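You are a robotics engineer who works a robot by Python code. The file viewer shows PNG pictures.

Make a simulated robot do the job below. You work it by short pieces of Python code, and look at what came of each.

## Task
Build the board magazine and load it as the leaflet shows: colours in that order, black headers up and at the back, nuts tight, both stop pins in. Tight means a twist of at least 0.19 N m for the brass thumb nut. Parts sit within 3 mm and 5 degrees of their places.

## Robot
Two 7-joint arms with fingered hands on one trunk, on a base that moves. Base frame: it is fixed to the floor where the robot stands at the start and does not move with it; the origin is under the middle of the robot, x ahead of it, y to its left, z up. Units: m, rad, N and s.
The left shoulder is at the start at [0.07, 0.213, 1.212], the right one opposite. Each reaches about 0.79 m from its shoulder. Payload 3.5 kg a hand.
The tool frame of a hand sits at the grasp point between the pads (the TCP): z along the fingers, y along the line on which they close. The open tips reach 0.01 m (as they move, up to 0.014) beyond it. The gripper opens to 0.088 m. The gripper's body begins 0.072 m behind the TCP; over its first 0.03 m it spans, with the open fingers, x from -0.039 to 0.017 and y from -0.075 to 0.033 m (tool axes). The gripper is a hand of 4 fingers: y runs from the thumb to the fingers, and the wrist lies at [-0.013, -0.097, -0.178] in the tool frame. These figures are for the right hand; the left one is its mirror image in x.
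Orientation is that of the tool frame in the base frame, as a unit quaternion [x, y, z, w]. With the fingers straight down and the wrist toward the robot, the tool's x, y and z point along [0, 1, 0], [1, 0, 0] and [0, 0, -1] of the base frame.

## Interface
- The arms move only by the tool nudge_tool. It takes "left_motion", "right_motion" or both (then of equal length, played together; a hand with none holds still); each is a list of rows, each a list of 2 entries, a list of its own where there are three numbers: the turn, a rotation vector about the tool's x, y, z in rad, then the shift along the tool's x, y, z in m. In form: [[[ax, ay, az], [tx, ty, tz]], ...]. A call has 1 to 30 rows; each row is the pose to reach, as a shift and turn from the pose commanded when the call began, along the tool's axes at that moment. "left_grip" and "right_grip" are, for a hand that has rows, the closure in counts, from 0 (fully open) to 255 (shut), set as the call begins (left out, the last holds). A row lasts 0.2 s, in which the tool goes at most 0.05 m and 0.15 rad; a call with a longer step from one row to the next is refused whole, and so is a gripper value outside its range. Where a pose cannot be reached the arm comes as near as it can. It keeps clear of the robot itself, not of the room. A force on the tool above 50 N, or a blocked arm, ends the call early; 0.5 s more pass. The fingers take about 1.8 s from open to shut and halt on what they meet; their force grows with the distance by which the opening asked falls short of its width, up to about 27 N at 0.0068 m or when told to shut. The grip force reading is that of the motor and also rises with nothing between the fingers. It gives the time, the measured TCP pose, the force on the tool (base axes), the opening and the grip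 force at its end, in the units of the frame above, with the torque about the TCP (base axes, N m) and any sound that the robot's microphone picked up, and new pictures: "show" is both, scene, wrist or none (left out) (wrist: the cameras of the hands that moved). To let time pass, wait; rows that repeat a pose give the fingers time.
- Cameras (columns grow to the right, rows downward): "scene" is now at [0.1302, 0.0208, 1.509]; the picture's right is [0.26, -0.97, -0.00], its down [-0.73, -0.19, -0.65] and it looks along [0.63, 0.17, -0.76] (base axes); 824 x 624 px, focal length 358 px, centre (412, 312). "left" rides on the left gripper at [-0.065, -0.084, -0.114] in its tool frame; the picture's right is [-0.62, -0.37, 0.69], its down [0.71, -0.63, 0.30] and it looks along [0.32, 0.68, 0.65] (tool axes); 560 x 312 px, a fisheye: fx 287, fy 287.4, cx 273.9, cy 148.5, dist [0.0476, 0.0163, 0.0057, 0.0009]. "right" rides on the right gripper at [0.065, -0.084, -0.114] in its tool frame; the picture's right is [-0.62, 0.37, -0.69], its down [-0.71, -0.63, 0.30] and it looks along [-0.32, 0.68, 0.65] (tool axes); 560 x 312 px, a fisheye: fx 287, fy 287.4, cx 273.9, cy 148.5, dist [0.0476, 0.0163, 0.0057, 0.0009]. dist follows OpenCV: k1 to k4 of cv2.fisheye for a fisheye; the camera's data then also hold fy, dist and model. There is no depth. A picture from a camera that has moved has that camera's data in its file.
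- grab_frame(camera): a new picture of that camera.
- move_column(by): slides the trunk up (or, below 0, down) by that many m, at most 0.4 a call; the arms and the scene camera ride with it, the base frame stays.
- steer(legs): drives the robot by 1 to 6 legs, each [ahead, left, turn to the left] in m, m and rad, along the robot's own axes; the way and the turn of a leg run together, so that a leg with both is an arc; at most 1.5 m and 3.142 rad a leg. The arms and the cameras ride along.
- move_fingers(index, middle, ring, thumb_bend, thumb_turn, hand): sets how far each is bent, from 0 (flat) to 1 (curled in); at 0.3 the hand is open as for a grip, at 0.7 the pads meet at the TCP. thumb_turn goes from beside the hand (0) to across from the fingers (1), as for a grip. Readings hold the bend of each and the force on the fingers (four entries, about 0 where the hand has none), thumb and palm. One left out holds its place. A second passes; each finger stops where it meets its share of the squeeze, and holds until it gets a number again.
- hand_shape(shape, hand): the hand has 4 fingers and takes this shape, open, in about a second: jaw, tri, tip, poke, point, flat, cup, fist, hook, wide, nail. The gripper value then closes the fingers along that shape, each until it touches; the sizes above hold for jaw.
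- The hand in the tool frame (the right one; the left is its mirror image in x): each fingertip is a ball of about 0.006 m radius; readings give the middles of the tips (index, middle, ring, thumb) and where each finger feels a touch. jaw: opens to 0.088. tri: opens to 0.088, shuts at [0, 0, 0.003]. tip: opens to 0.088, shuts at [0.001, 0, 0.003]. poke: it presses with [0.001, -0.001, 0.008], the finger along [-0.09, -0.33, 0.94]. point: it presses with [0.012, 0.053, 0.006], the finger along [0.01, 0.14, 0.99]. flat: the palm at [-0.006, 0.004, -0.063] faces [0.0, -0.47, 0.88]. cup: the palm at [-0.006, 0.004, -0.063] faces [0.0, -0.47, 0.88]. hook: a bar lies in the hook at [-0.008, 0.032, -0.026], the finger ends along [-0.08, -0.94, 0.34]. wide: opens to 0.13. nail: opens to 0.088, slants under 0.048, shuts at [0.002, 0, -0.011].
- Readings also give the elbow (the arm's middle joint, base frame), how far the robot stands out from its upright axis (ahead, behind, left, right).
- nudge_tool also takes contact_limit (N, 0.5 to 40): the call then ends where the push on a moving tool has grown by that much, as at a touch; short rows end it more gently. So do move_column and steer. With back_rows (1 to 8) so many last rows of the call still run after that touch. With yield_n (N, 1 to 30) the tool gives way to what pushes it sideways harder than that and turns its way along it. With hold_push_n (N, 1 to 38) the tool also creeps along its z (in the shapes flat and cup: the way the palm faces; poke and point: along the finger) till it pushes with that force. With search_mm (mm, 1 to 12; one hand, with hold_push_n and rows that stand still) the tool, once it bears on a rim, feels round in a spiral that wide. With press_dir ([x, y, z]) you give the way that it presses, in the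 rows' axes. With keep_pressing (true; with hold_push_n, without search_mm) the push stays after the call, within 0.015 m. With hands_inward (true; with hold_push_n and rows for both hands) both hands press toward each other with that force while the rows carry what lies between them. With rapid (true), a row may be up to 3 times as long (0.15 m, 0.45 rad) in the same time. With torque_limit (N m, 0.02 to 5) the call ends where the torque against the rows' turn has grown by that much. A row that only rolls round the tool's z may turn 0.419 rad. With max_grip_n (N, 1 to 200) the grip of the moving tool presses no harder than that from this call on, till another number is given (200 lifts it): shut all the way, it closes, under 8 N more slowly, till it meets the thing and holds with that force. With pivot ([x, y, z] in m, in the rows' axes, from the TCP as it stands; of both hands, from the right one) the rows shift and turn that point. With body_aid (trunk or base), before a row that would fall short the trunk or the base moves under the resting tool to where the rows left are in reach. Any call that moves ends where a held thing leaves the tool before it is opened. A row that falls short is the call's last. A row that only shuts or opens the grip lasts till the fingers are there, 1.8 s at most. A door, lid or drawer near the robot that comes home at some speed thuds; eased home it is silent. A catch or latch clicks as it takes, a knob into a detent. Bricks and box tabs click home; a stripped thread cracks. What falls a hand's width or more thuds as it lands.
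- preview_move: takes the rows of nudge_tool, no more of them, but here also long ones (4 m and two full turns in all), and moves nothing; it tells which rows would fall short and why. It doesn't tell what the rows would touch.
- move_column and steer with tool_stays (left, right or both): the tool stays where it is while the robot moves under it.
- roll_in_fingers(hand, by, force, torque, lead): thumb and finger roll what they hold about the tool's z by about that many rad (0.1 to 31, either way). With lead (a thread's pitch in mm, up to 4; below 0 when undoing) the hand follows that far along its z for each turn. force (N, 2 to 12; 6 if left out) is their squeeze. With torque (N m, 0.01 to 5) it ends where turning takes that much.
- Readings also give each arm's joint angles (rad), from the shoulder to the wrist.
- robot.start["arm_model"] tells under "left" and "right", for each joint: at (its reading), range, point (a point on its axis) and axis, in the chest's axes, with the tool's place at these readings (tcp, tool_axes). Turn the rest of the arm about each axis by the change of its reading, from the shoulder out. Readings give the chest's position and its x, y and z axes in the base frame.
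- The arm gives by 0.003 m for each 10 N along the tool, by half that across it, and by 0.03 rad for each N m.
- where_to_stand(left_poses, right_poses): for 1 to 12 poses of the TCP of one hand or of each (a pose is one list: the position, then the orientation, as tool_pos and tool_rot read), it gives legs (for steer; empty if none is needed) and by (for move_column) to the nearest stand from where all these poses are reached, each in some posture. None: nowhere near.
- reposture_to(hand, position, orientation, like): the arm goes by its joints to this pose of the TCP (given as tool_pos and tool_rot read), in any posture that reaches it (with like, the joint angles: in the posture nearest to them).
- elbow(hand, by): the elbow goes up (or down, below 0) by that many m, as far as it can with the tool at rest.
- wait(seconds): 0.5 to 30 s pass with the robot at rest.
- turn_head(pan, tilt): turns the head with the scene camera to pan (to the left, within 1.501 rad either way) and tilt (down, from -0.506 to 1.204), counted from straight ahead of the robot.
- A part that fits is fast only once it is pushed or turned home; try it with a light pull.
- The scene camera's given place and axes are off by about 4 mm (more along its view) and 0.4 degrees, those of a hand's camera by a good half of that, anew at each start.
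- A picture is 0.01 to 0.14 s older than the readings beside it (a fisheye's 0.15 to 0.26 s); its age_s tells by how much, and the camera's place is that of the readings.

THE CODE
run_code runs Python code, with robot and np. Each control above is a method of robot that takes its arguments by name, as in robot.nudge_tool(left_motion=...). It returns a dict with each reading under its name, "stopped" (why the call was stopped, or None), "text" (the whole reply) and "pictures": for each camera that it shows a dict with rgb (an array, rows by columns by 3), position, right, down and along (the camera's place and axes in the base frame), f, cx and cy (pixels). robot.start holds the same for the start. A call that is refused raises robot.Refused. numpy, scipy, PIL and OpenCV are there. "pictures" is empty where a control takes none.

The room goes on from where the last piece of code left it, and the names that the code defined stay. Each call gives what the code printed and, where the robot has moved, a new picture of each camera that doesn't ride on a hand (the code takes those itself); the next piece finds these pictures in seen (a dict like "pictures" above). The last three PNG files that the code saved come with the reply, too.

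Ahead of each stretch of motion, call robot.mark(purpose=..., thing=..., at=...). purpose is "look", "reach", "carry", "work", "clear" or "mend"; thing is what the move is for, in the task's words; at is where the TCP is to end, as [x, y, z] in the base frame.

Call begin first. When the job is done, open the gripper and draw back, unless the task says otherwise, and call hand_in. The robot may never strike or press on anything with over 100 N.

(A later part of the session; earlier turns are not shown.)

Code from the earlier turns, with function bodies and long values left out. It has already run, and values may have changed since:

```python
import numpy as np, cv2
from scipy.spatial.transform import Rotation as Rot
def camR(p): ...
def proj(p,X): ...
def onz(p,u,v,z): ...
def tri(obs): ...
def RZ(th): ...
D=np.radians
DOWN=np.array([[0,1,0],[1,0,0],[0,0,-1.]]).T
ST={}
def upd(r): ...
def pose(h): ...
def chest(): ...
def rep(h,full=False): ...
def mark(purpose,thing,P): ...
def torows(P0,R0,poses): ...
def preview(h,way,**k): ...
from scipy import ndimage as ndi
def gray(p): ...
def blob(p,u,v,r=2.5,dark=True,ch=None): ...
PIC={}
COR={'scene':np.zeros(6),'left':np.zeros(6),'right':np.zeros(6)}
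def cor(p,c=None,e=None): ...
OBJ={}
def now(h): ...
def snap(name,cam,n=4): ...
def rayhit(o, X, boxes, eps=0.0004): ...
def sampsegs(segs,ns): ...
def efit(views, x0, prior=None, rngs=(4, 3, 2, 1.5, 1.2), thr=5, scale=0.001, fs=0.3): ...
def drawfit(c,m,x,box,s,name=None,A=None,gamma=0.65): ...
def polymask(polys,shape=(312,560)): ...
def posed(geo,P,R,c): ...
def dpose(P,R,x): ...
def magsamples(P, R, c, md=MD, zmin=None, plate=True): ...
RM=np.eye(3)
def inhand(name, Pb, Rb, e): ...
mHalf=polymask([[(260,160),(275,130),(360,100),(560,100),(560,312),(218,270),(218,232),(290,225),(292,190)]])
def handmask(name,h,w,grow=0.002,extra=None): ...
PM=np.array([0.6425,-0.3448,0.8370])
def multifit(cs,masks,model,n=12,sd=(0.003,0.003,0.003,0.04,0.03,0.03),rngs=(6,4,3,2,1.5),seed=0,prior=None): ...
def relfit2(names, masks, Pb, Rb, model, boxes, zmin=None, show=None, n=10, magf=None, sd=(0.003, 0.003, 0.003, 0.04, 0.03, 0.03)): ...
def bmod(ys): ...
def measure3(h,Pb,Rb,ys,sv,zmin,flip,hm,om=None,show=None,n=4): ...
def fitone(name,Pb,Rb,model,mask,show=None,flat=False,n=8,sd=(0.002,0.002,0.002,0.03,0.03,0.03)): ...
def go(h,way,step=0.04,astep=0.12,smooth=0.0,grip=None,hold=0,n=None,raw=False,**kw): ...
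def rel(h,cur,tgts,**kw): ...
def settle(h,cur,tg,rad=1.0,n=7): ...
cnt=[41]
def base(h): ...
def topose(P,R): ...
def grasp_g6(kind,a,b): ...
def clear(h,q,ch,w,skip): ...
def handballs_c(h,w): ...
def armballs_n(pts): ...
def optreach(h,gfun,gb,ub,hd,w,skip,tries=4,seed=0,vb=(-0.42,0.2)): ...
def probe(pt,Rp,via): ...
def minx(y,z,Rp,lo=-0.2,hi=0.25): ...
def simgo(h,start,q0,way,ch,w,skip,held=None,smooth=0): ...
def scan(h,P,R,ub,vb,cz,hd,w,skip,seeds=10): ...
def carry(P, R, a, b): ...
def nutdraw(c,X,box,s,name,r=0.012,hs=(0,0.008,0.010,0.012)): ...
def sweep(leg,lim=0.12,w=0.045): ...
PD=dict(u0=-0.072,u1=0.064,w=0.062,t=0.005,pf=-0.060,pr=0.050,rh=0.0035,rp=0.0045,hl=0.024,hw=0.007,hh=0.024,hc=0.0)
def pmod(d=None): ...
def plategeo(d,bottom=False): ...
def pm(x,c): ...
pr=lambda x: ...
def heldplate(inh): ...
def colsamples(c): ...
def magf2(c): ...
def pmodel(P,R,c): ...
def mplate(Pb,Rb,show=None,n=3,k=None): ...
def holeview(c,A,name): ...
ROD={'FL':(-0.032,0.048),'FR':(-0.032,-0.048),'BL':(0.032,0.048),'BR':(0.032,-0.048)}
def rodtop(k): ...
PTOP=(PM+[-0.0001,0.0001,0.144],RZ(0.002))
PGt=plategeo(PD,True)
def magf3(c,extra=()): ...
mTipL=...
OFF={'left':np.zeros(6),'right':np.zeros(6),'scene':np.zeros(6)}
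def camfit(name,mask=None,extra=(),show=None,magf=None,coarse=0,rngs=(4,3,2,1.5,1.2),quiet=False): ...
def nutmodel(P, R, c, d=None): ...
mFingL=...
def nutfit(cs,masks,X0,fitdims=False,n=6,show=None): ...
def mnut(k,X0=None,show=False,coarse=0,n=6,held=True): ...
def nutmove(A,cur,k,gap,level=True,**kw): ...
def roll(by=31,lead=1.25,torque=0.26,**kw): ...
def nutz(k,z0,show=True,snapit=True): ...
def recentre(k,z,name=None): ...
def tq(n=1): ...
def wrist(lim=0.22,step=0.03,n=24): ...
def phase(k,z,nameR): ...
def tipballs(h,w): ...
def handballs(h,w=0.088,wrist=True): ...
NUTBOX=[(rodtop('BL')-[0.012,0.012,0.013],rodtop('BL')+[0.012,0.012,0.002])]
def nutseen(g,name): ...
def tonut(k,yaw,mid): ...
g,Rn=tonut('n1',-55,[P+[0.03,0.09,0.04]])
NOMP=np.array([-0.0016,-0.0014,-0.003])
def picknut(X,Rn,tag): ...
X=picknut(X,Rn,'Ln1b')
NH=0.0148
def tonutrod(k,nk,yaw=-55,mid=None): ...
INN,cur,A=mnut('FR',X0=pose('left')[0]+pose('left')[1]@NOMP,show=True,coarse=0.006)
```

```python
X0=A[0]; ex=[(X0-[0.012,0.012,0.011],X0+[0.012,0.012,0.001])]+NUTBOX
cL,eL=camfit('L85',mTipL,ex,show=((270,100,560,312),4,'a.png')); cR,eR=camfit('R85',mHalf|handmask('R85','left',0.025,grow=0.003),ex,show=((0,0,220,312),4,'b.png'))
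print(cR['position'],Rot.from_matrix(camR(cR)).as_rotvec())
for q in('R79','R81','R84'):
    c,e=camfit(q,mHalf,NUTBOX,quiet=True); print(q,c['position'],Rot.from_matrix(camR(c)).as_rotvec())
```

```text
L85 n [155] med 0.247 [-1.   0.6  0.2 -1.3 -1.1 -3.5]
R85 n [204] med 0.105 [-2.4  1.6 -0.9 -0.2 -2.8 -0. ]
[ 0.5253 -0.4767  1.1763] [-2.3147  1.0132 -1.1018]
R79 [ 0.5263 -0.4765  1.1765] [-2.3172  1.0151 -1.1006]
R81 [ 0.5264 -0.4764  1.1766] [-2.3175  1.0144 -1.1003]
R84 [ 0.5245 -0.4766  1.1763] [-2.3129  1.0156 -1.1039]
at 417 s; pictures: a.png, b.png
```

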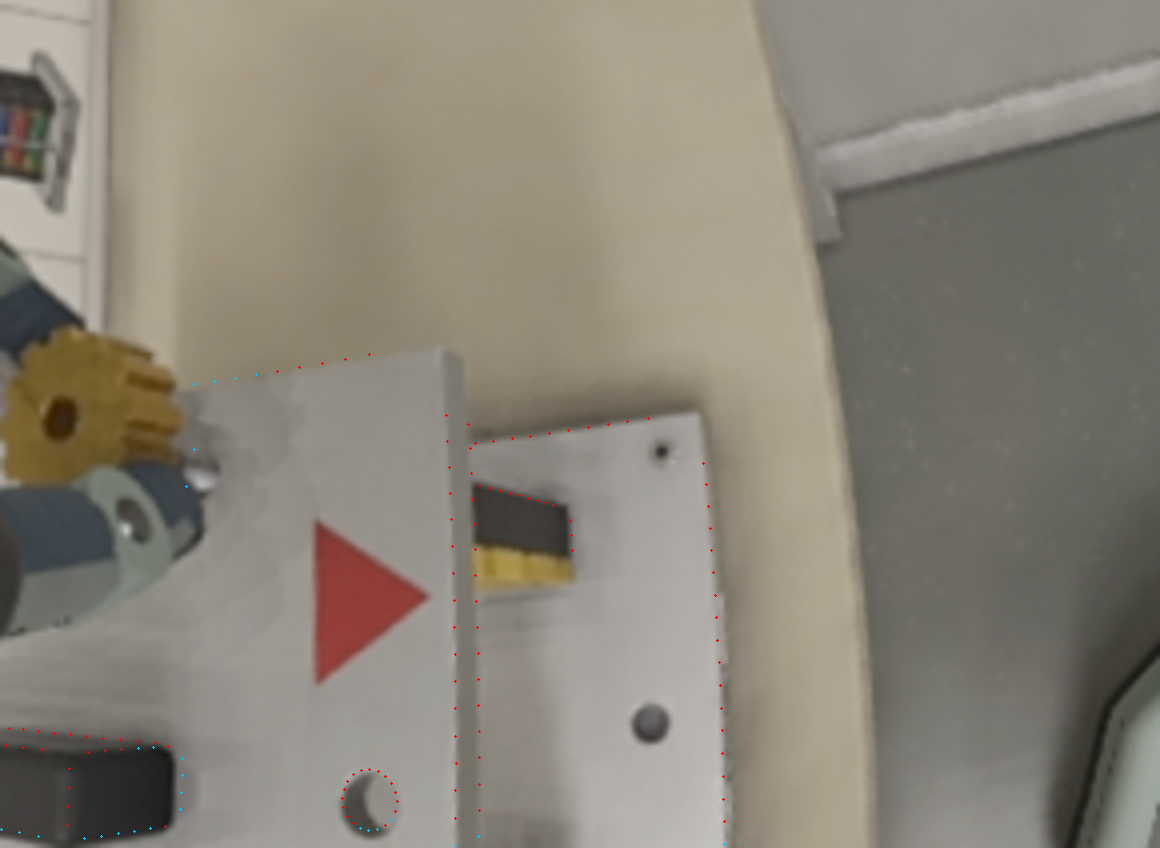

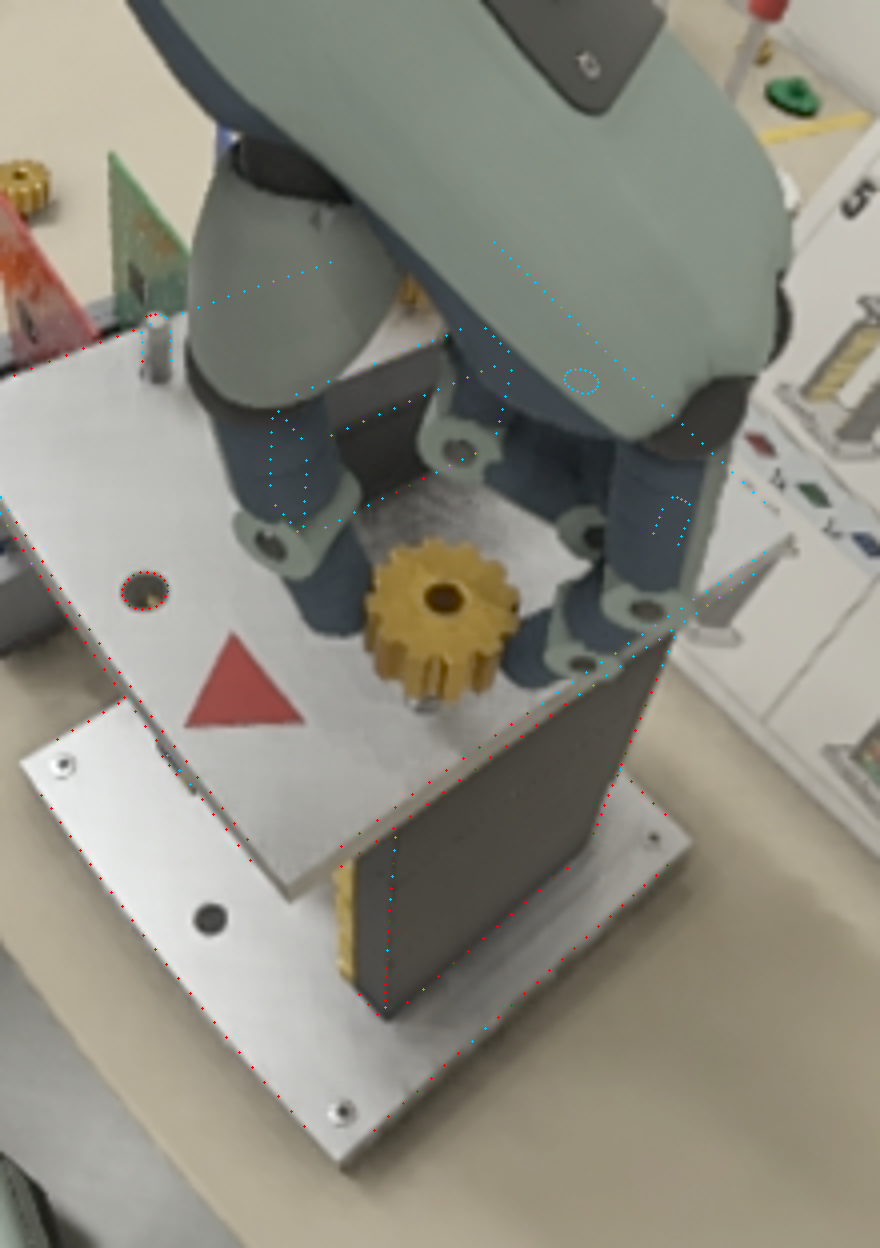

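```python
for h in OFF: OFF[h]=np.zeros(6)
c78,_=camfit('L78',mTipL,coarse=0.016,quiet=True); r78,_=camfit('R78',mHalf,coarse=0.016,quiet=True)
for h in OFF: OFF[h]=np.zeros(6)
t1=np.array([onz(c78,*p,PM[2]+0.152) for p in((448,49.3),(478,54.3),(456.3,78))])-PTOP[0]; t2=np.array([onz(r78,*p,PM[2]+0.152) for p in((76.3,195.8),(44.7,196.5),(57.5,171))])-PTOP[0]; print(t1,t2)
TRI=(t1+t2)/2; TRI[:,2]=0.008
def circ(x,y,z,r,n=16):
    th=np.linspace(0,2*np.pi,n,endpoint=False); return np.c_[x+r*np.cos(th),y+r*np.sin(th),np.full(n,z)],np.c_[-np.sin(th),np.cos(th),0*th]
def topgeo(tri_):
    X,T,B=plategeo(PD,True); keep=~((X[:,2]>0.0081)&(np.abs(T[:,2])>0.5))  # rounded upright edges of the handle
    keep&=np.min([np.linalg.norm(X[:,:2]-ROD[k],axis=1) for k in ROD],0)>0.005
    a,b=sampsegs([(tri_[i],tri_[(i+1)%3]) for i in range(3)],[14]*3); return np.vstack([X[keep],a]),np.vstack([T[keep],b]),B
BH=[circ(-0.0605,0,0,0.004),circ(0.0505,0,0,0.004)]; BHX=np.vstack([a for a,b in BH]); BHT=np.vstack([b for a,b in BH])
COLB=[((-0.042,min(s*0.035,s*0.0545),0),(0.042,max(s*0.035,s*0.0545),0.144)) for s in(1,-1)]
def magf3(c,extra=(),PT=None,G_=None):
    PT=PT or PTOP; G_=G_ or PGt
    a=magsamples(PM,RM,c,zmin={1:0.153,-1:0.153}); b=colsamples(c); p=posed(G_,*PT,c); hh=(BHX+PM,BHT,~rayhit(c['position']-PM,BHX,COLB,0))
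    X,T,V=(np.concatenate(x) for x in zip(a,b,hh))
    V=V&~rayhit(PT[1].T@(c['position']-PT[0]),(X-PT[0])@PT[1],G_[2],0.0001)
    X,T,V=np.vstack([X,p[0]]),np.vstack([T,p[1]]),np.r_[V,p[2]]
    if len(extra): V&=~rayhit(c['position'],X,extra,0)
    return X,T,V
PGt=topgeo(TRI)
def refit_top(names,masks,exs,fittri=False):
    global PTOP,TRI,PGt
    e0=[camfit(q,m,ex,quiet=True)[1] for q,m,ex in zip(names,masks,exs)]; nk=12
    cams=[(lambda x,j=j,q=q: cor(PIC[q],COR[PIC[q]['cam']],x[nk+6*j:nk+6*j+6])) for j,q in enumerate(names)]
    def m(x,c,ex):
        t=TRI.copy(); t[:,:2]+=x[6:12].reshape(3,2); return magf3(c,ex,dpose(*PTOP,x),topgeo(t) if fittri else None)
    x0=np.r_[np.zeros(nk),np.concatenate(e0)]; sd=np.r_[[0.0005,0.0005,0.0003,0.001,0.001,0.005],[0.001]*6,np.tile([.002,.002,.002,.004,.004,.004],len(names))]
    x,info=efit([(cams[j],(lambda x,c,ex=exs[j]:m(x,c,ex)),masks[j],1) for j in range(len(names))],x0,prior=lambda x:(x-x0)/sd,rngs=(2,1.5,1.2))
    PTOP=dpose(*PTOP,x); 
    if fittri: TRI[:,:2]+=x[6:12].reshape(3,2); PGt=topgeo(TRI)
    print('med',info['med'],'plate',((PTOP[0]-PM)*1000).round(2),np.degrees(Rot.from_matrix(PTOP[1]).as_rotvec()).round(2),TRI.round(4).tolist())
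snap('S85','scene',6); ex=[(X0-[0.012,0.012,0.015],X0+[0.012,0.012,0.001])]+NUTBOX
refit_top(['L85','R85','S85','L84','R84'],[mTipL,mHalf|handmask('R85','left',0.025,grow=0.003),handmask('S85','left',0.025),mTipL,mHalf|polymask([[(60,0),(175,0),(175,105),(60,105)]])],[ex,ex,ex,NUTBOX,NUTBOX],True)
def nutjoint(k,a,b,Pn,Rq,mR,show=True):
    T=rodtop(k); ex=[(Pn-[0.012,0.012,0.015],Pn+[0.012,0.012,0.001])]+NUTBOX; e0=[camfit(a,mTipL,ex,quiet=True)[1],camfit(b,mR,ex,quiet=True)[1]]
    cams=[(lambda x,j=j,q=q: cor(PIC[q],COR[PIC[q]['cam']],x[6+6*j:12+6*j])) for j,q in enumerate((a,b))]
    nm=lambda x,c: nutmodel(*dpose(Pn,Rq,x),c); mg=lambda x,c: magf3(c,ex); x0=np.r_[np.zeros(6),np.concatenate(e0)]; sd=np.r_[[0.002]*3,0.03,0.03,0.1,[.002,.002,.002,.004,.004,.004]*2]
    x,info=efit([(cams[0],mg,mTipL,1),(cams[1],mg,mR,1),(cams[0],nm,mFingL,1),(cams[1],nm,None,1)],x0,prior=lambda x:(x-x0)/sd,rngs=(2,1.5,1.2,1.0),thr=3)
    Pn,Rq=dpose(Pn,Rq,x); inh,cur=inhand(a,Pn,Rq,x[6:12])
    print('joint med',round(info['med'],3),'top',((Pn-T)*1000).round(2),'collar',((Pn-Rq[:,2]*NH-T)*1000).round(2),'axis',np.degrees(Rq[:2,2]).round(1),'in tool',(inh[0]*1000).round(2),'sd',(info['sd'][:3]*1000).round(2))
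    if show:
        both=lambda x,c:tuple(np.concatenate(q) for q in zip(mg(x,c),nm(x,c))); u,v=proj(cams[1](x),Pn)
        drawfit(cams[0](x),both,x,(255,130,470,312),5,'a.png'); drawfit(cams[1](x),both,x,(max(0,int(u)-90),max(0,int(v)-50),int(u)+90,int(v)+100),6,'b.png')
    return inh,cur,(Pn,Rq)
INN,cur,A=nutjoint('FR','L85','R85',*A,mHalf|handmask('R85','left',0.025,grow=0.003))
```

```text
[[-0.0521 -0.0399  0.008 ]
 [-0.0697 -0.0286  0.008 ]
 [-0.0521 -0.0167  0.008 ]] [[-0.0521 -0.0396  0.008 ]
 [-0.0697 -0.0279  0.008 ]
 [-0.0519 -0.0161  0.008 ]]
med 0.1304188716629316 plate [  0.14   0.32 143.82] [-0.12  0.05  0.23] [[-0.0519, -0.0401, 0.008], [-0.0699, -0.0282, 0.008], [-0.052, -0.0162, 0.008]]
joint med 0.156 top [-1.45 -2.97 21.37] collar [-1.75 -3.18  6.58] axis [1.1 0.8] in tool [-1.1  -2.49 -2.75] sd [0.09 0.06 0.12]
at 417 s; pictures: a.png, b.png
```

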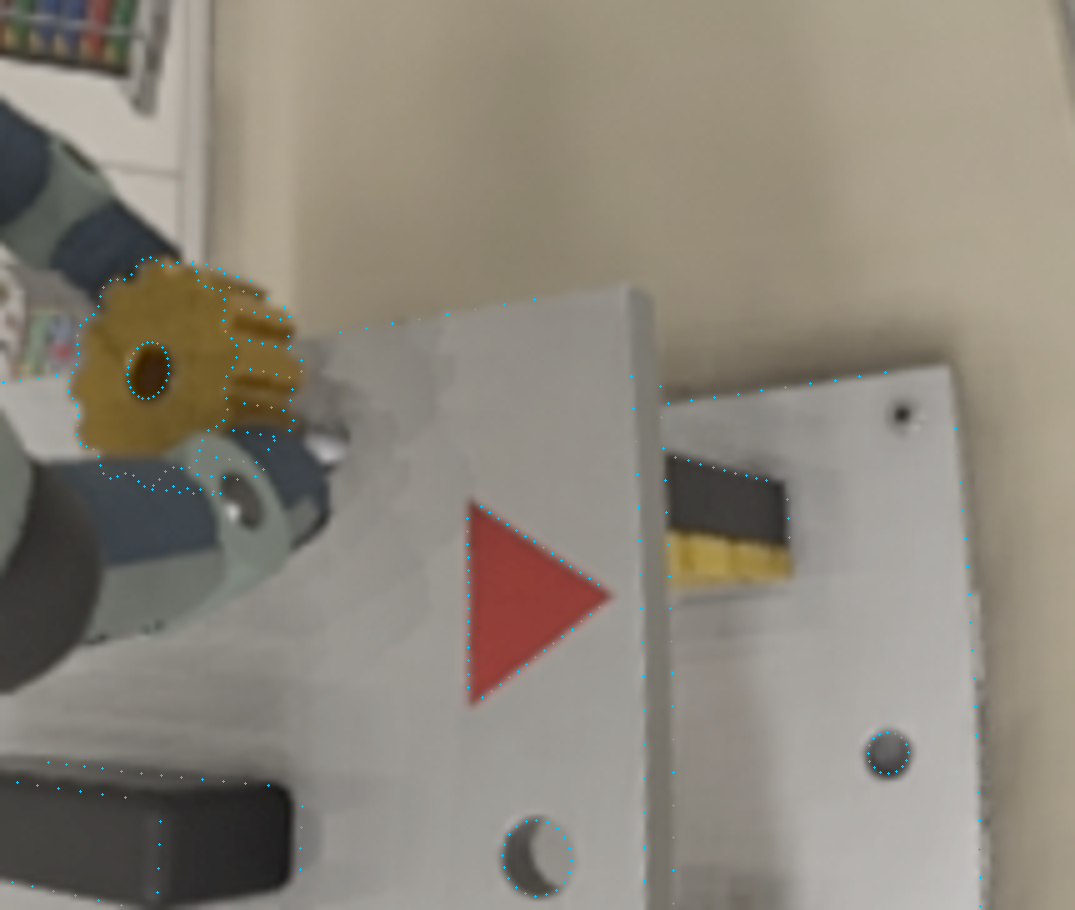

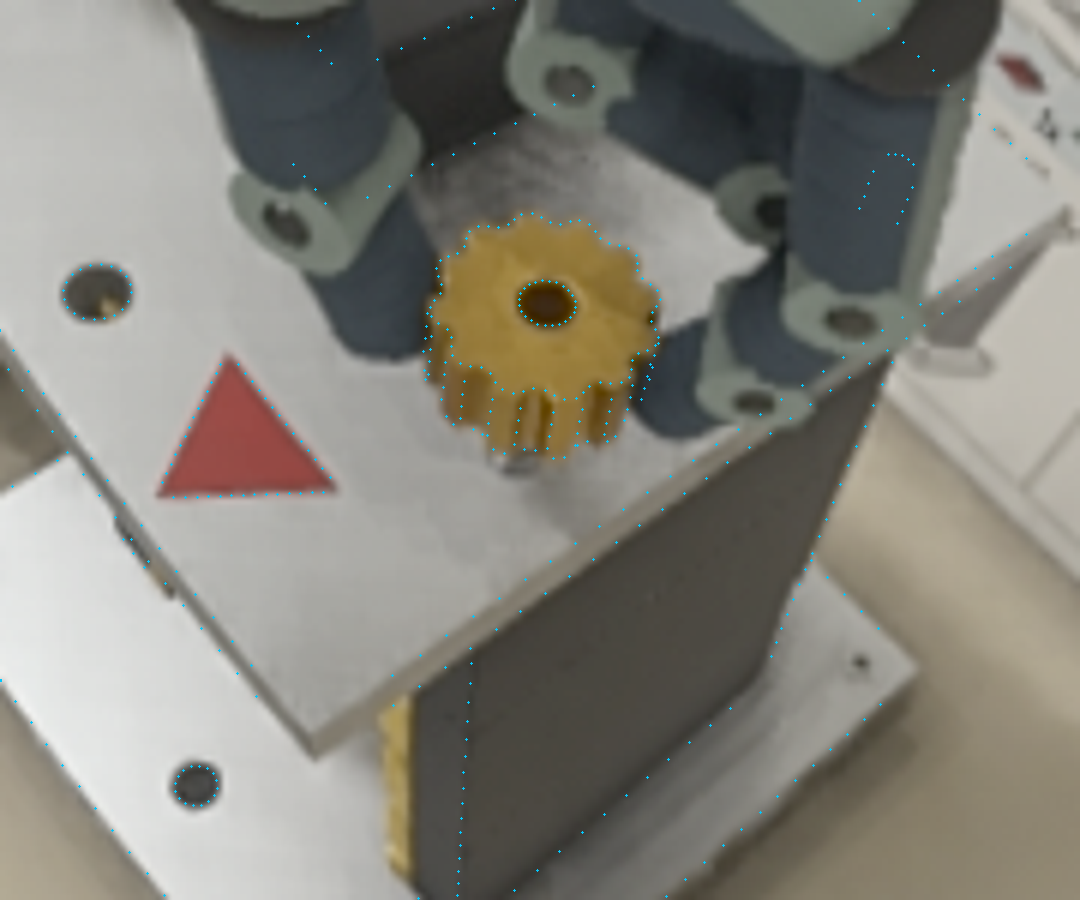

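```python
def nutmove(A,cur,k,gap,lev=0.5,**kw):
    Pn,Rq=A; T=rodtop(k); ax=Rq[:,2]; dR=Rot.from_rotvec(np.cross(ax,[0,0,1.])*lev).as_matrix()
    bot=Pn-ax*NH; tgt=(T+[0,0,gap]+dR@(cur[0]-bot),dR@cur[1])
    return rel('left',cur,[tgt],step=0.003,astep=0.03,raw=True,hold=1,**kw)
def mnut2(k,inh=None,show=False,coarse=0):
    cnt[0]+=1; j=cnt[0]; now('left'); now('right'); a,b='L%d'%j,'R%d'%j; snap(a,'left',6); snap(b,'right',6)
    Pl,Rl=pose('left'); X0=Pl+Rl@(NOMP if inh is None else inh[0]); ex=[(X0-[0.012,0.012,0.015],X0+[0.012,0.012,0.001])]+NUTBOX; mR=mHalf|handmask(b,'left',0.025,grow=0.003)
    cL,eL=camfit(a,mTipL,ex,coarse=coarse,quiet=True); cR,eR=camfit(b,mR,ex,quiet=True,coarse=coarse)
    X0=X0+eL[:3]; uL=blob(PIC[a],*proj(cL,X0),7); X1=onz(cL,*uL,X0[2]); rr=287*0.003/np.linalg.norm(cR['position']-X1); g=proj(cR,X1)
    gs=ndi.gaussian_filter(gray(cR),rr*0.4); yy,xx=np.mgrid[:312,:560]; gs[np.hypot(xx-g[0],yy-g[1])>rr*1.8]=999; v,u=np.unravel_index(gs.argmin(),gs.shape)
    uR=blob(PIC[b],u,v,rr*1.2); X,res=tri([(cL,*uL),(cR,*uR)]); print('hole',((X-rodtop(k))*1000).round(2),res)
    Pn,Rq=nutfit([cL,cR],[mFingL,None],X,n=6)
    return nutjoint(k,a,b,Pn,Rq,mR,show)
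nutmove(A,cur,'FR',0.0025); rep('left'); INN,cur,A=mnut2('FR',INN)
```

```text
left P [ 0.6124 -0.3914  1.0153] z [ 0.009  0.009 -1.   ] y [ 0.571 -0.821 -0.002] F [ 0.4 -0.4 -0.5] T [-0.   -0.01 -0.01] w 0.0214 gf 7.3
   q [1.997, -0.073, 0.972, 1.672, 0.634, 0.225, -0.454] elbow [ 0.564 -0.086  1.377] chest [ 0.1905 -0.1372  1.2716] stopped None t 417.2
hole [ 1.21 -0.04 18.19] [array([-0.1,  0. ]), array([-0. ,  0.1])]
nut scores [168, 168, 168, 104, 103, 99] axis [0.74 0.31] med 0.18 {}
joint med 0.139 top [ 1.14 -0.16 18.33] collar [ 0.95 -0.24  3.53] axis [0.7 0.3] in tool [-0.95 -2.28 -2.46] sd [0.08 0.06 0.12]
at 417 s; pictures: scene
```

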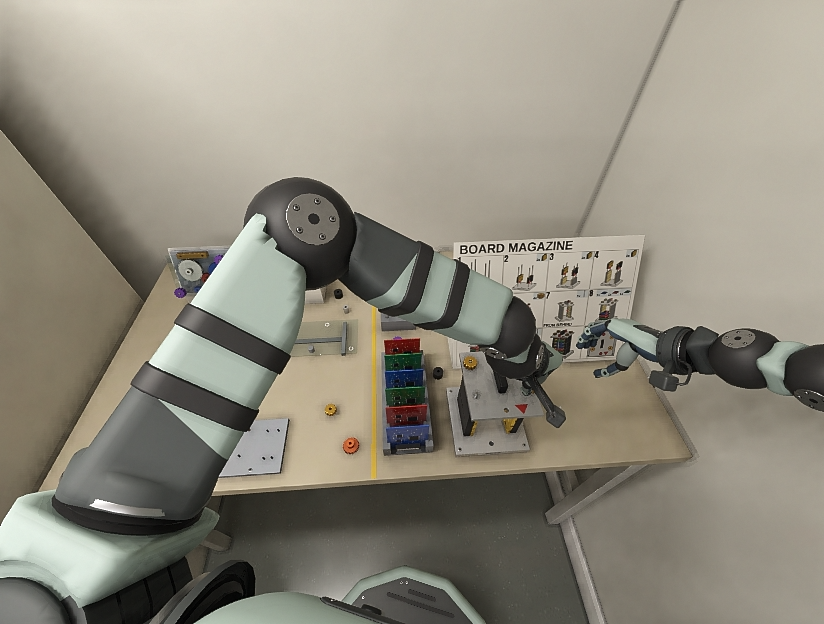

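```python
def nutdown(A,k,lim=2.0):
    e=A[0]-A[1][:,2]*NH-rodtop(k); P,R=pose('left'); d0=np.r_[-e[:2],0]; g=e[2]; z0=max(0.0005,g-0.0018); ps=[(P+d0+[0,0,-z0/2],R),(P+d0+[0,0,-z0],R)]
    for j in range(1,11):
        a=2*np.pi*j/6; rr=0.00035*min(1,j/3); ps.append((P+d0+[rr*np.cos(a),rr*np.sin(a),-z0-j*0.0004],R))
    z=z0+0.004
    while z<g+0.0115: z+=0.001; ps.append((P+d0+[0,0,-z],R))
    r=upd(robot.nudge_tool(left_motion=torows(P,R,ps),contact_limit=lim)); rep('left'); print(ST['left_finger forces']); now('left'); print('moved',(pose('left')[0]-P)*1000)
nutdown(A,'FR'); INN,cur,A=mnut2('FR',INN,show=True)
```

```text
left P [ 0.6113 -0.3925  1.0152] z [ 0.009  0.009 -1.   ] y [ 0.571 -0.821 -0.002] F [ 0.1 -0.1  0.8] T [0.01 0.03 0.01] w 0.0213 gf 6.9
   q [1.995, -0.079, 0.97, 1.67, 0.634, 0.227, -0.452] elbow [ 0.565 -0.084  1.378] chest [ 0.1902 -0.1373  1.2715] stopped stopped in row 7 (left hand): the force on the tool changed by as much as was asked; the commanded pose now lies on the row's line, as far along as the tool got t 419.2
[5.9, 0.1, 0.0, 0.0, 5.8, 0.0]
moved [ 0.1714 -0.5291  0.4567]
hole [-0.55 -1.46 23.13] [array([ 3.2, -1.2]), array([ 1.2, -2.6])]
nut scores [92, 65, 58, 57, 55, 54] axis [-1.1  1.4] med 0.24 {}
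joint med 0.141 top [-0.7  -1.   20.05] collar [-0.96 -1.23  5.25] axis [1.  0.9] in tool [-2.28 -3.02  1.65] sd [0.1  0.09 0.18]
at 419 s; pictures: scene, a.png, b.png
```

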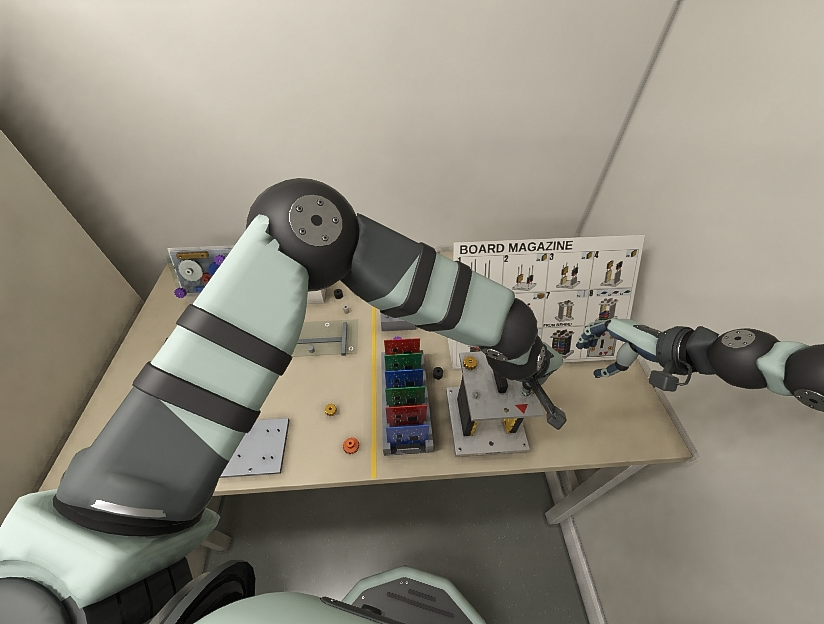

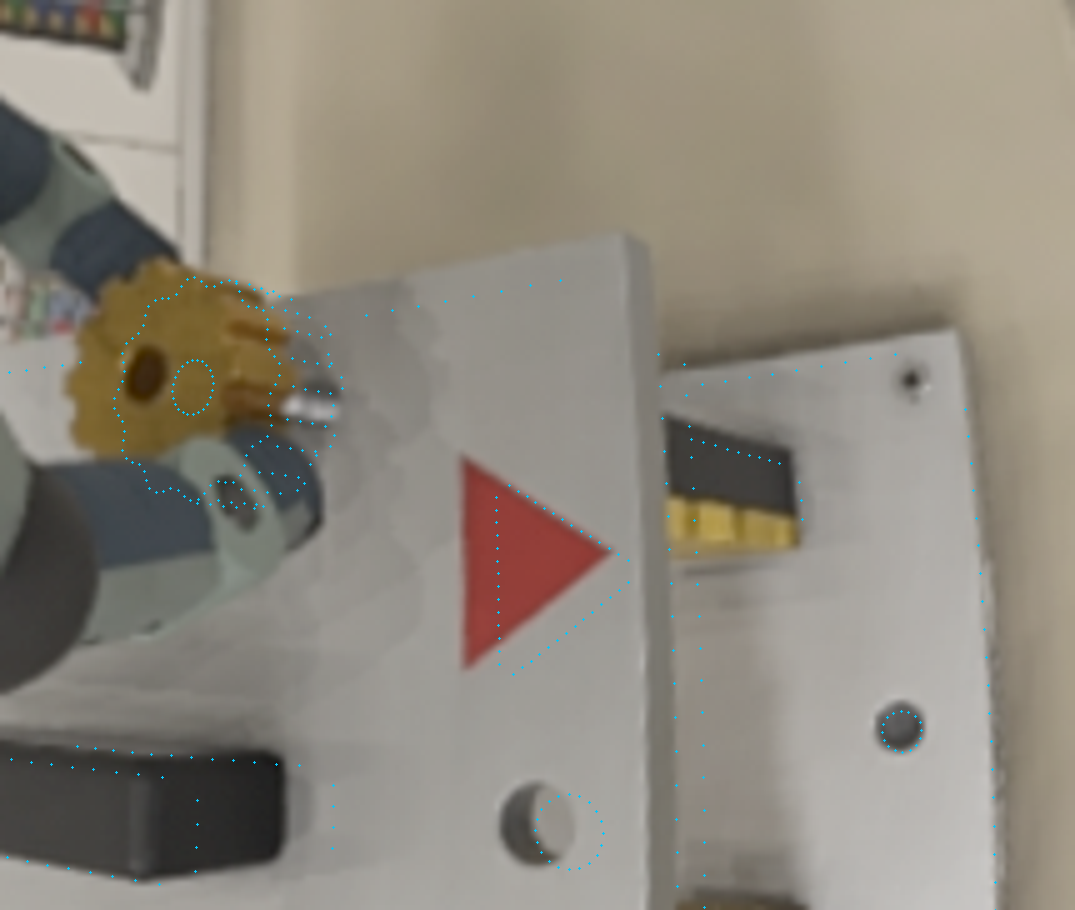

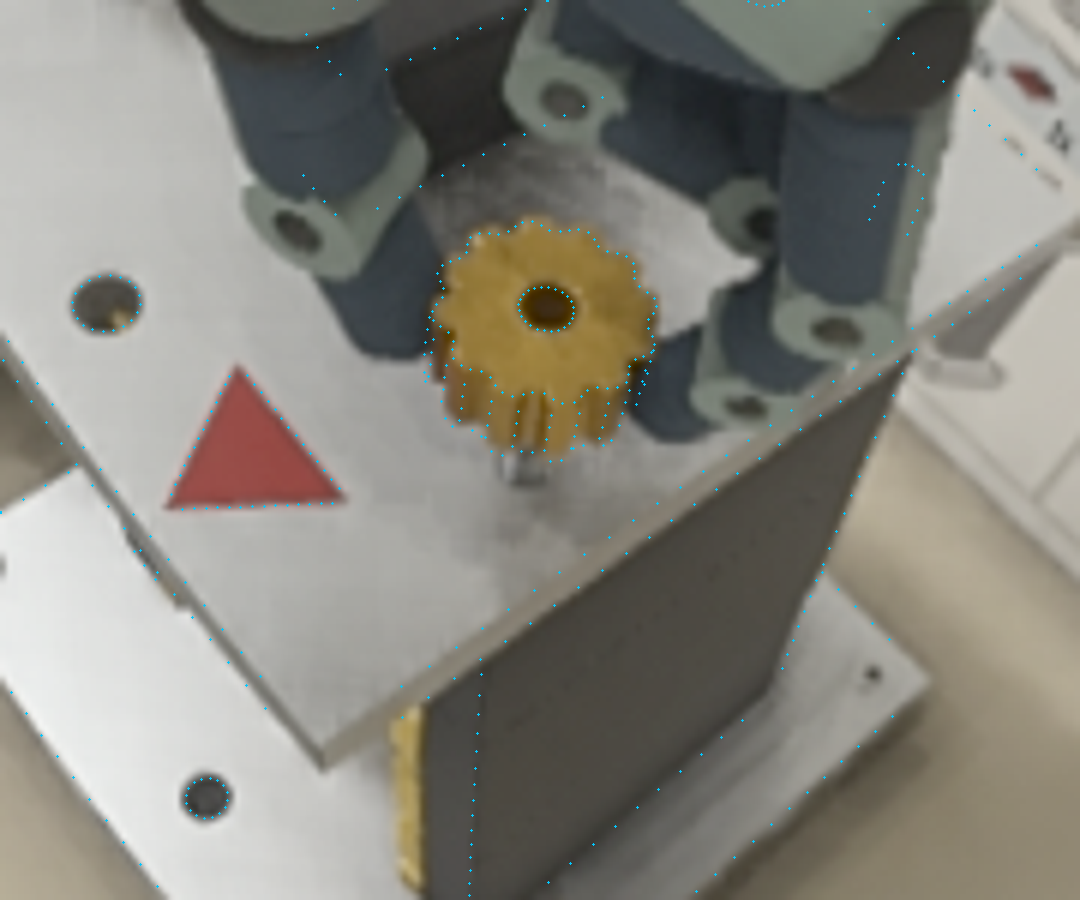

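```python
def camfit(name,mask=None,extra=(),show=None,magf=None,coarse=0.004,rngs=(3,2,1.5,1.2),quiet=False,cz=0.003):
    p=PIC[name]; h=p['cam']; cam=lambda x: cor(p,COR[h],x); m=lambda x,c:(magf or magf3)(c,extra); x0=np.zeros(6); coarse=max(coarse,0.004)
    g=np.stack([ndi.gaussian_gradient_magnitude(p['rgb'][...,k].astype(float),1.2) for k in range(3)],-1).max(2); g=np.sqrt(np.clip(g,0,20)); g=g-ndi.uniform_filter(g,9)
    if mask is not None: g[mask>0]=0
    c0=cam(x0); X,T,V=m(x0,c0); X=X[V]; cand=[]
    for dz in np.arange(-cz,cz+1e-6,0.001):
        for du in np.arange(-coarse,coarse+1e-6,0.0008):
            for dv in np.arange(-coarse,coarse+1e-6,0.0008):
                uv=proj(c0,X-[du,dv,dz]); cand.append((ndi.map_coordinates(g,[uv[:,1],uv[:,0]],order=1).sum(),du,dv,dz))
    x0[:3]=max(cand)[1:]
    x,info=efit([(cam,m,mask,1)],x0,prior=lambda x:(x-x0)/[.002,.002,.002,.003,.003,.003],rngs=rngs)
    if not quiet: print(name,'n',info['n'],'med',round(info['med'],3),(x*1000).round(1))
    if show: drawfit(cam(x),m,x,*show,info['A'][0])
    return cam(x),x
def mnut2(k,inh=None,show=False,coarse=0,j=None):
    if j is None:
        cnt[0]+=1; j=cnt[0]; now('left'); now('right'); snap('L%d'%j,'left',6); snap('R%d'%j,'right',6)
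    a,b='L%d'%j,'R%d'%j
    Pl,Rl=PIC[a]['tool']; X0=Pl+Rl@(NOMP if inh is None else inh[0]); ex=[(X0-[0.012,0.012,0.015],X0+[0.012,0.012,0.001])]+NUTBOX; mR=mHalf|handmask(b,'left',0.025,grow=0.003)
    cL,eL=camfit(a,mTipL,ex,coarse=coarse); cR,eR=camfit(b,mR,ex,coarse=coarse)
    X0=X0+eL[:3]; uL=blob(PIC[a],*proj(cL,X0),7); X1=onz(cL,*uL,X0[2]); rr=287*0.003/np.linalg.norm(cR['position']-X1); g=proj(cR,X1)
    gs=ndi.gaussian_filter(gray(cR),rr*0.4); yy,xx=np.mgrid[:312,:560]; gs[np.hypot(xx-g[0],yy-g[1])>rr*1.8]=999; v,u=np.unravel_index(gs.argmin(),gs.shape)
    uR=blob(PIC[b],u,v,rr*1.2); X,res=tri([(cL,*uL),(cR,*uR)]); print('hole',((X-rodtop(k))*1000).round(2),res)
    Pn,Rq=nutfit([cL,cR],[mFingL,None],X,n=6)
    return nutjoint(k,a,b,Pn,Rq,mR,show)
print(ST['text'][-400:])
INN,cur,A=mnut2('FR',(np.array([-0.001,-0.0023,-0.0025]),None),show=True,j=cnt[0])
```

```text
heading: [0.2234, -0.0618, 0.028]
stands out: [0.594, 0.265, 0.272, 0.472]
chest position: [0.2259, -0.0632, 1.2715]
chest axes: [[0.9996, 0.0276, -0.0034], [-0.0276, 0.9996, 0.0014], [0.0034, -0.0013, 1.0]]
head pan, tilt: [0.258, 0.857]
stopped in row 7 (left hand): the force on the tool changed by as much as was asked; the commanded pose now lies on the row's line, as far along as the tool got
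L87 n [201] med 0.176 [ 0.3 -0.4 -0.3  4.2  1.3 -3. ]
R87 n [260] med 0.115 [-1.   1.3 -1.1 -0.3 -0.9  1.2]
hole [ 1.39  1.18 16.  ] [array([-0.,  0.]), array([-0.,  0.])]
nut scores [165, 165, 165, 100, 100, 97] axis [ 0.34 -0.38] med 0.21 {}
joint med 0.159 top [ 1.28  1.04 16.24] collar [1.2  1.14 1.44] axis [ 0.3 -0.4] in tool [-0.62 -2.25 -3.  ] sd [0.08 0.05 0.11]
at 419 s; pictures: a.png, b.png
```

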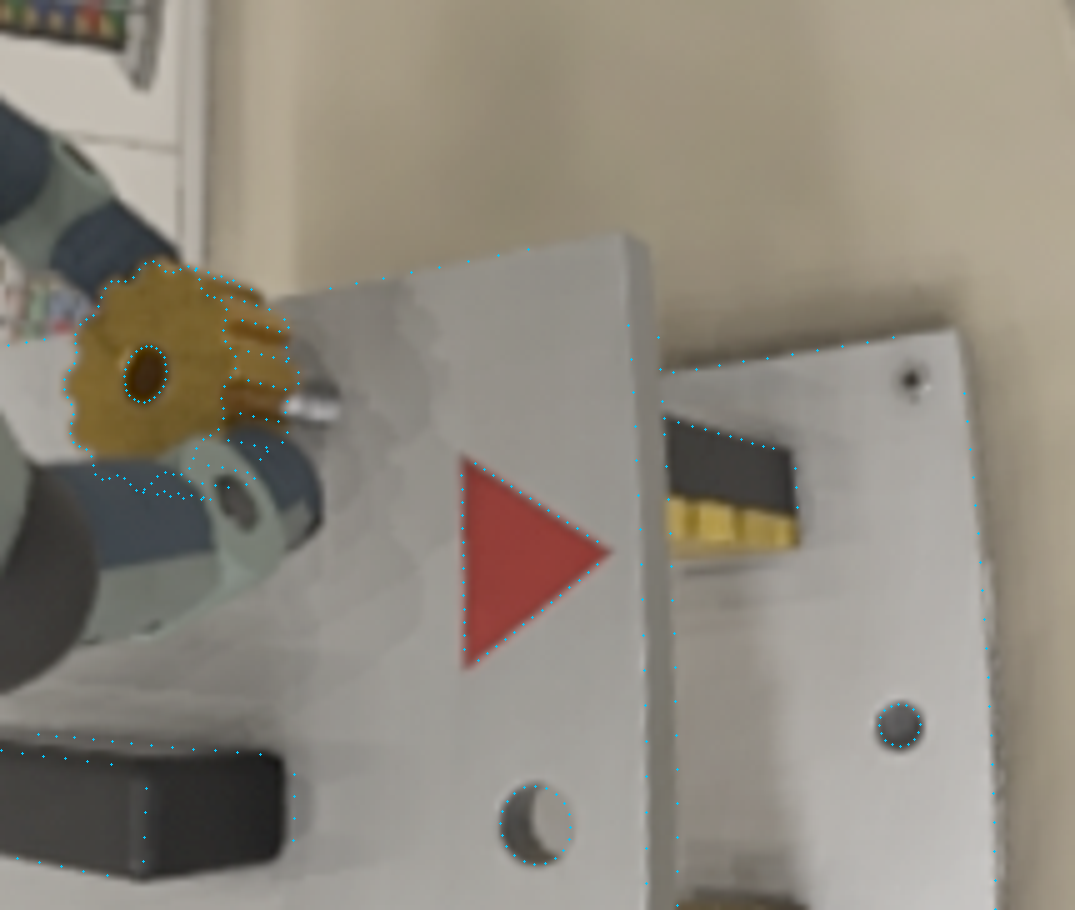

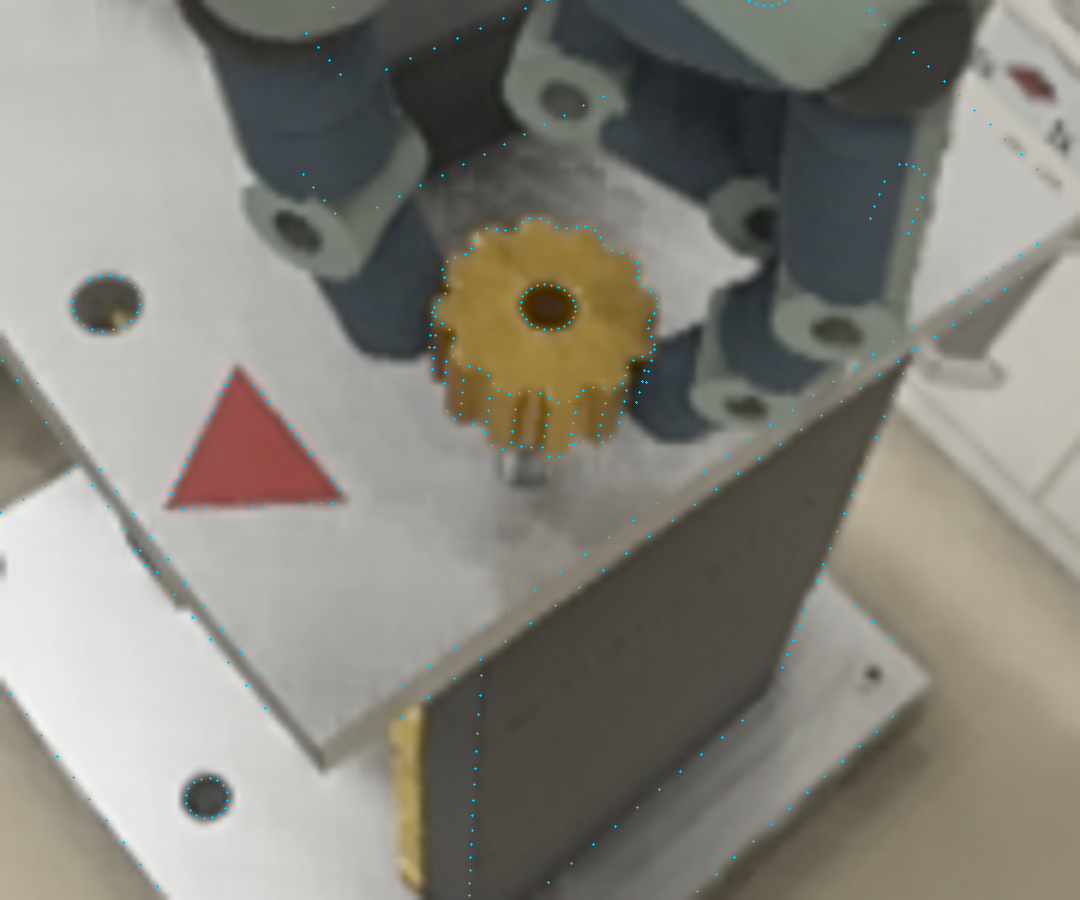

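```python
P,R=pose('left'); e=A[0]-A[1][:,2]*NH-rodtop('FR'); d0=np.r_[-e[:2],0.0]
ps=[(P+d0*0.6+[0,0,0.0002],R),(P+d0*1.15+[0,0,0.0002],R),(P+d0,R),(P+d0,R)]
r=upd(robot.nudge_tool(left_motion=torows(P,R,ps),contact_limit=3)); rep('left')
INN,cur,A=mnut2('FR',INN)
```

```text
left P [ 0.6118 -0.3937  1.0127] z [ 0.009  0.009 -1.   ] y [ 0.571 -0.821 -0.002] F [ 0.2  1.  -1.3] T [-0.01  0.   -0.01] w 0.0213 gf 7.0
   q [1.991, -0.084, 0.969, 1.669, 0.632, 0.23, -0.45] elbow [ 0.563 -0.09   1.376] chest [ 0.1902 -0.1374  1.2715] stopped None t 420.2
L88 n [203] med 0.172 [ 0.   0.7  1.4  0.9 -1.1 -1.7]
R88 n [261] med 0.11 [-1.2  1.5 -1.  -0.5 -1.   0.8]
hole [ 0.05  0.62 16.21] [array([ 0., -0.]), array([ 0., -0.])]
nut scores [155, 155, 155, 95, 89, 88] axis [-3.3  -1.74] med 0.2 {}
joint med 0.16 top [ 0.02  0.45 16.29] collar [0.89 0.92 1.53] axis [-3.4 -1.8] in tool [-0.82 -2.18 -3.15] sd [0.09 0.06 0.12]
at 420 s; pictures: scene
```

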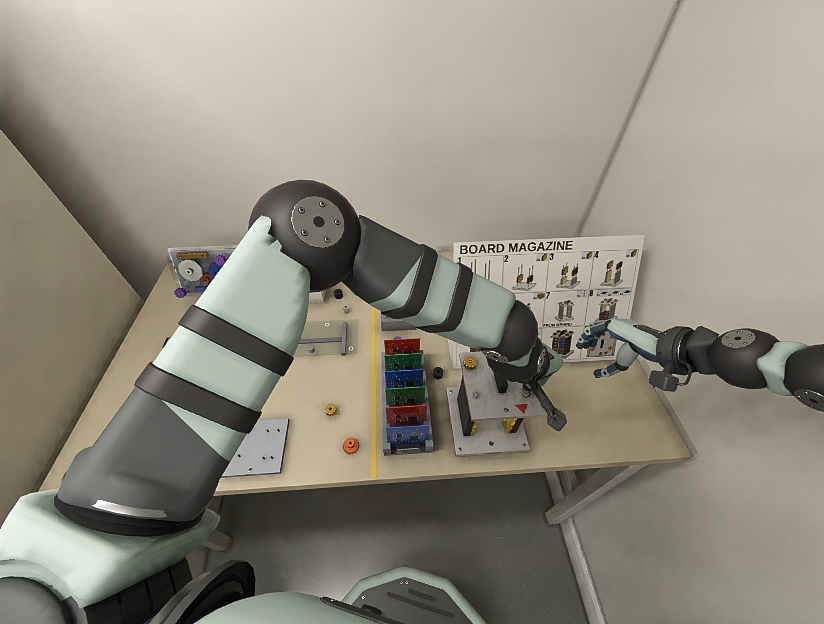

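```python
def nutpose(A,cur,k,gap,lev):
    Pn,Rq=A; T=rodtop(k); ax=Rq[:,2]; dR=Rot.from_rotvec(np.cross(ax,[0,0,1.])*lev).as_matrix(); bot=Pn-ax*NH
    return (T+[0,0,gap]+dR@(cur[0]-bot),dR@cur[1])
mark('mend','brass nut',rodtop('FR')+[0,0,0.014])
P,R=pose('left'); tt=lambda t:(P+R@(cur[1].T@(t[0]-cur[0])),R@cur[1].T@t[1])
ps=[(P+[0,0,0.002],R),tt(nutpose(A,cur,'FR',0.0055,0.6)),tt(nutpose(A,cur,'FR',0.0042,0.6))]+[tt(nutpose(A,cur,'FR',0.003,0.6))]*2
r=upd(robot.nudge_tool(left_motion=torows(P,R,ps))); rep('left')
INN,cur,A=mnut2('FR',INN)
```

```text
left P [ 0.61   -0.3933  1.0151] z [-0.029 -0.008 -1.   ] y [ 0.573 -0.819 -0.01 ] F [-0.3 -0.2 -0.6] T [-0.04 -0.01  0.01] w 0.0213 gf 6.8
   q [1.986, -0.052, 0.974, 1.672, 0.607, 0.204, -0.457] elbow [ 0.568 -0.08   1.374] chest [ 0.1902 -0.1375  1.2716] stopped None t 421.3
L89 n [197] med 0.141 [ 2.6 -0.5 -0.4  1.7  2.9 -2. ]
R89 n [264] med 0.119 [-0.5  1.6 -1.2 -0.4 -0.3  1. ]
hole [ 0.19  0.93 16.55] [array([-0.1,  0. ]), array([-0. ,  0.1])]
nut scores [169, 169, 169, 99, 99, 92] axis [2.29 1.1 ] med 0.21 {}
joint med 0.145 top [ 0.07  0.81 16.75] collar [-0.54  0.54  1.96] axis [2.4 1. ] in tool [-0.67 -2.27 -2.7 ] sd [0.08 0.06 0.11]
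at 421 s; pictures: scene
```

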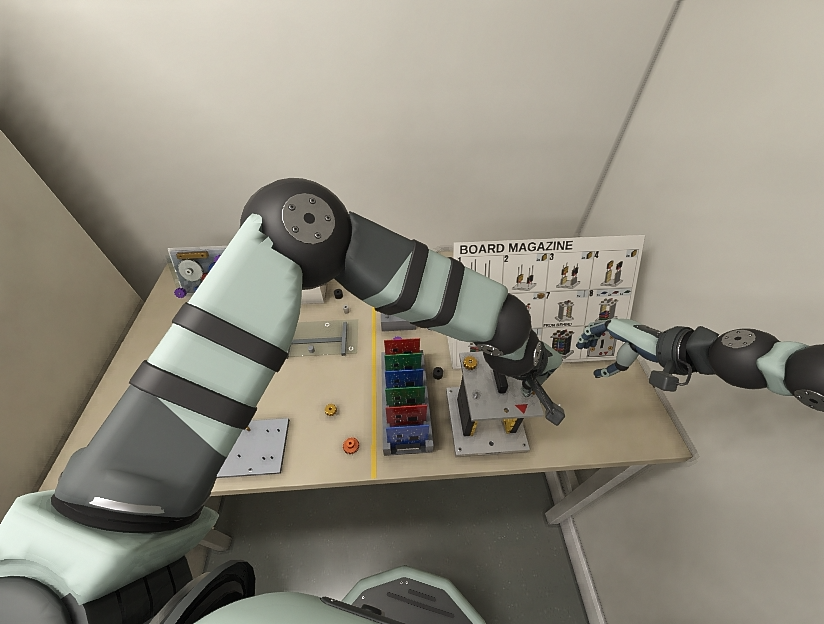

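```python
P,R=pose('left'); t1=tt(nutpose(A,cur,'FR',0.0034,0.85)); t2=tt(nutpose(A,cur,'FR',0.0023,0.85))
r=upd(robot.nudge_tool(left_motion=torows(P,R,[t1,t2,t2]))); rep('left')
INN,cur,A=mnut2('FR',INN)
```

```text
left P [ 0.6117 -0.3927  1.0139] z [ 0.009  0.007 -1.   ] y [ 0.571 -0.821 -0.001] F [-0.5 -0.1 -0.4] T [ 0.02  0.   -0.01] w 0.0213 gf 7.6
   q [1.997, -0.079, 0.97, 1.674, 0.63, 0.229, -0.445] elbow [ 0.563 -0.087  1.38 ] chest [ 0.1904 -0.1374  1.2716] stopped None t 422.2
L90 n [197] med 0.157 [ 0.5 -1.   0.2  2.2  0.5 -0.5]
R90 n [256] med 0.111 [-1.8  0.8 -1.1  0.  -1.1  0.9]
hole [-0.41 -0.45 15.96] [array([-0.,  0.]), array([-0.,  0.])]
nut scores [163, 163, 163, 100, 99, 92] axis [0.43 0.3 ] med 0.21 {}
joint med 0.15 top [-0.49 -0.55 16.11] collar [-0.58 -0.65  1.31] axis [0.3 0.4] in tool [-0.62 -2.23 -2.57] sd [0.08 0.06 0.11]
at 422 s; pictures: scene
```

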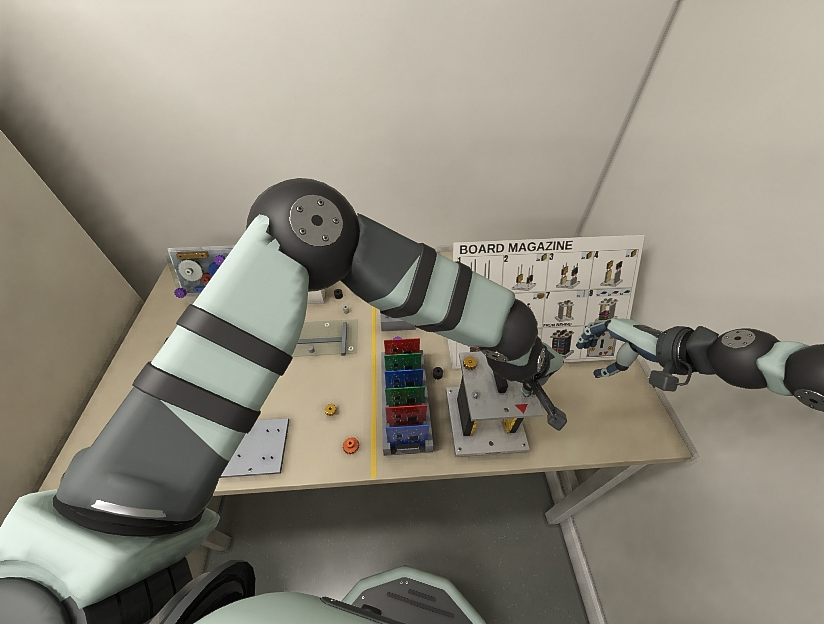

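```python
mark('carry','brass nut',rodtop('FR')+[0,0,0.003])
P,R=pose('left'); d0=np.array([0.0003,0.0003,0]); ps=[(P+d0+[0,0,-z*0.001],R) for z in(0.4,0.8,1.3,1.8,2.5,3.5,4.5,6,7.5,8.5,9.5,10.3,11,11.7,12.4)]
r=upd(robot.nudge_tool(left_motion=torows(P,R,ps),contact_limit=2.0)); rep('left')
INN,cur,A=mnut2('FR',INN)
```

```text
left P [ 0.6115 -0.3937  1.0036] z [ 0.009  0.007 -1.   ] y [ 0.571 -0.821 -0.001] F [-0.2 -0.9 -0.8] T [-0.03  0.06  0.01] w 0.0217 gf 6.9
   q [1.976, -0.086, 0.953, 1.665, 0.614, 0.244, -0.454] elbow [ 0.568 -0.091  1.372] chest [ 0.1903 -0.1379  1.2715] stopped stopped in row 13 (left hand): the force on the tool changed by as much as was asked; the commanded pose now lies on the row's line, as far along as the tool got t 425.3
L91 n [185] med 0.159 [ 1.8  0.3  0.4  4.4  1.6 -2.1]
R91 n [255] med 0.103 [-0.7  1.5  0.6 -0.8 -1.3 -0.8]
hole [ 0.25 -0.18  5.06] [array([ 0.3, -0.1]), array([ 0.1, -0.2])]
nut scores [157, 157, 157, 106, 105, 104] axis [-0.3 -0. ] med 0.21 {}
joint med 0.162 top [ 0.04 -0.26  5.56] collar [ 0.12 -0.26 -9.24] axis [-0.3  0. ] in tool [-1.25 -1.94 -2.6 ] sd [0.08 0.05 0.11]
at 425 s; pictures: scene
```

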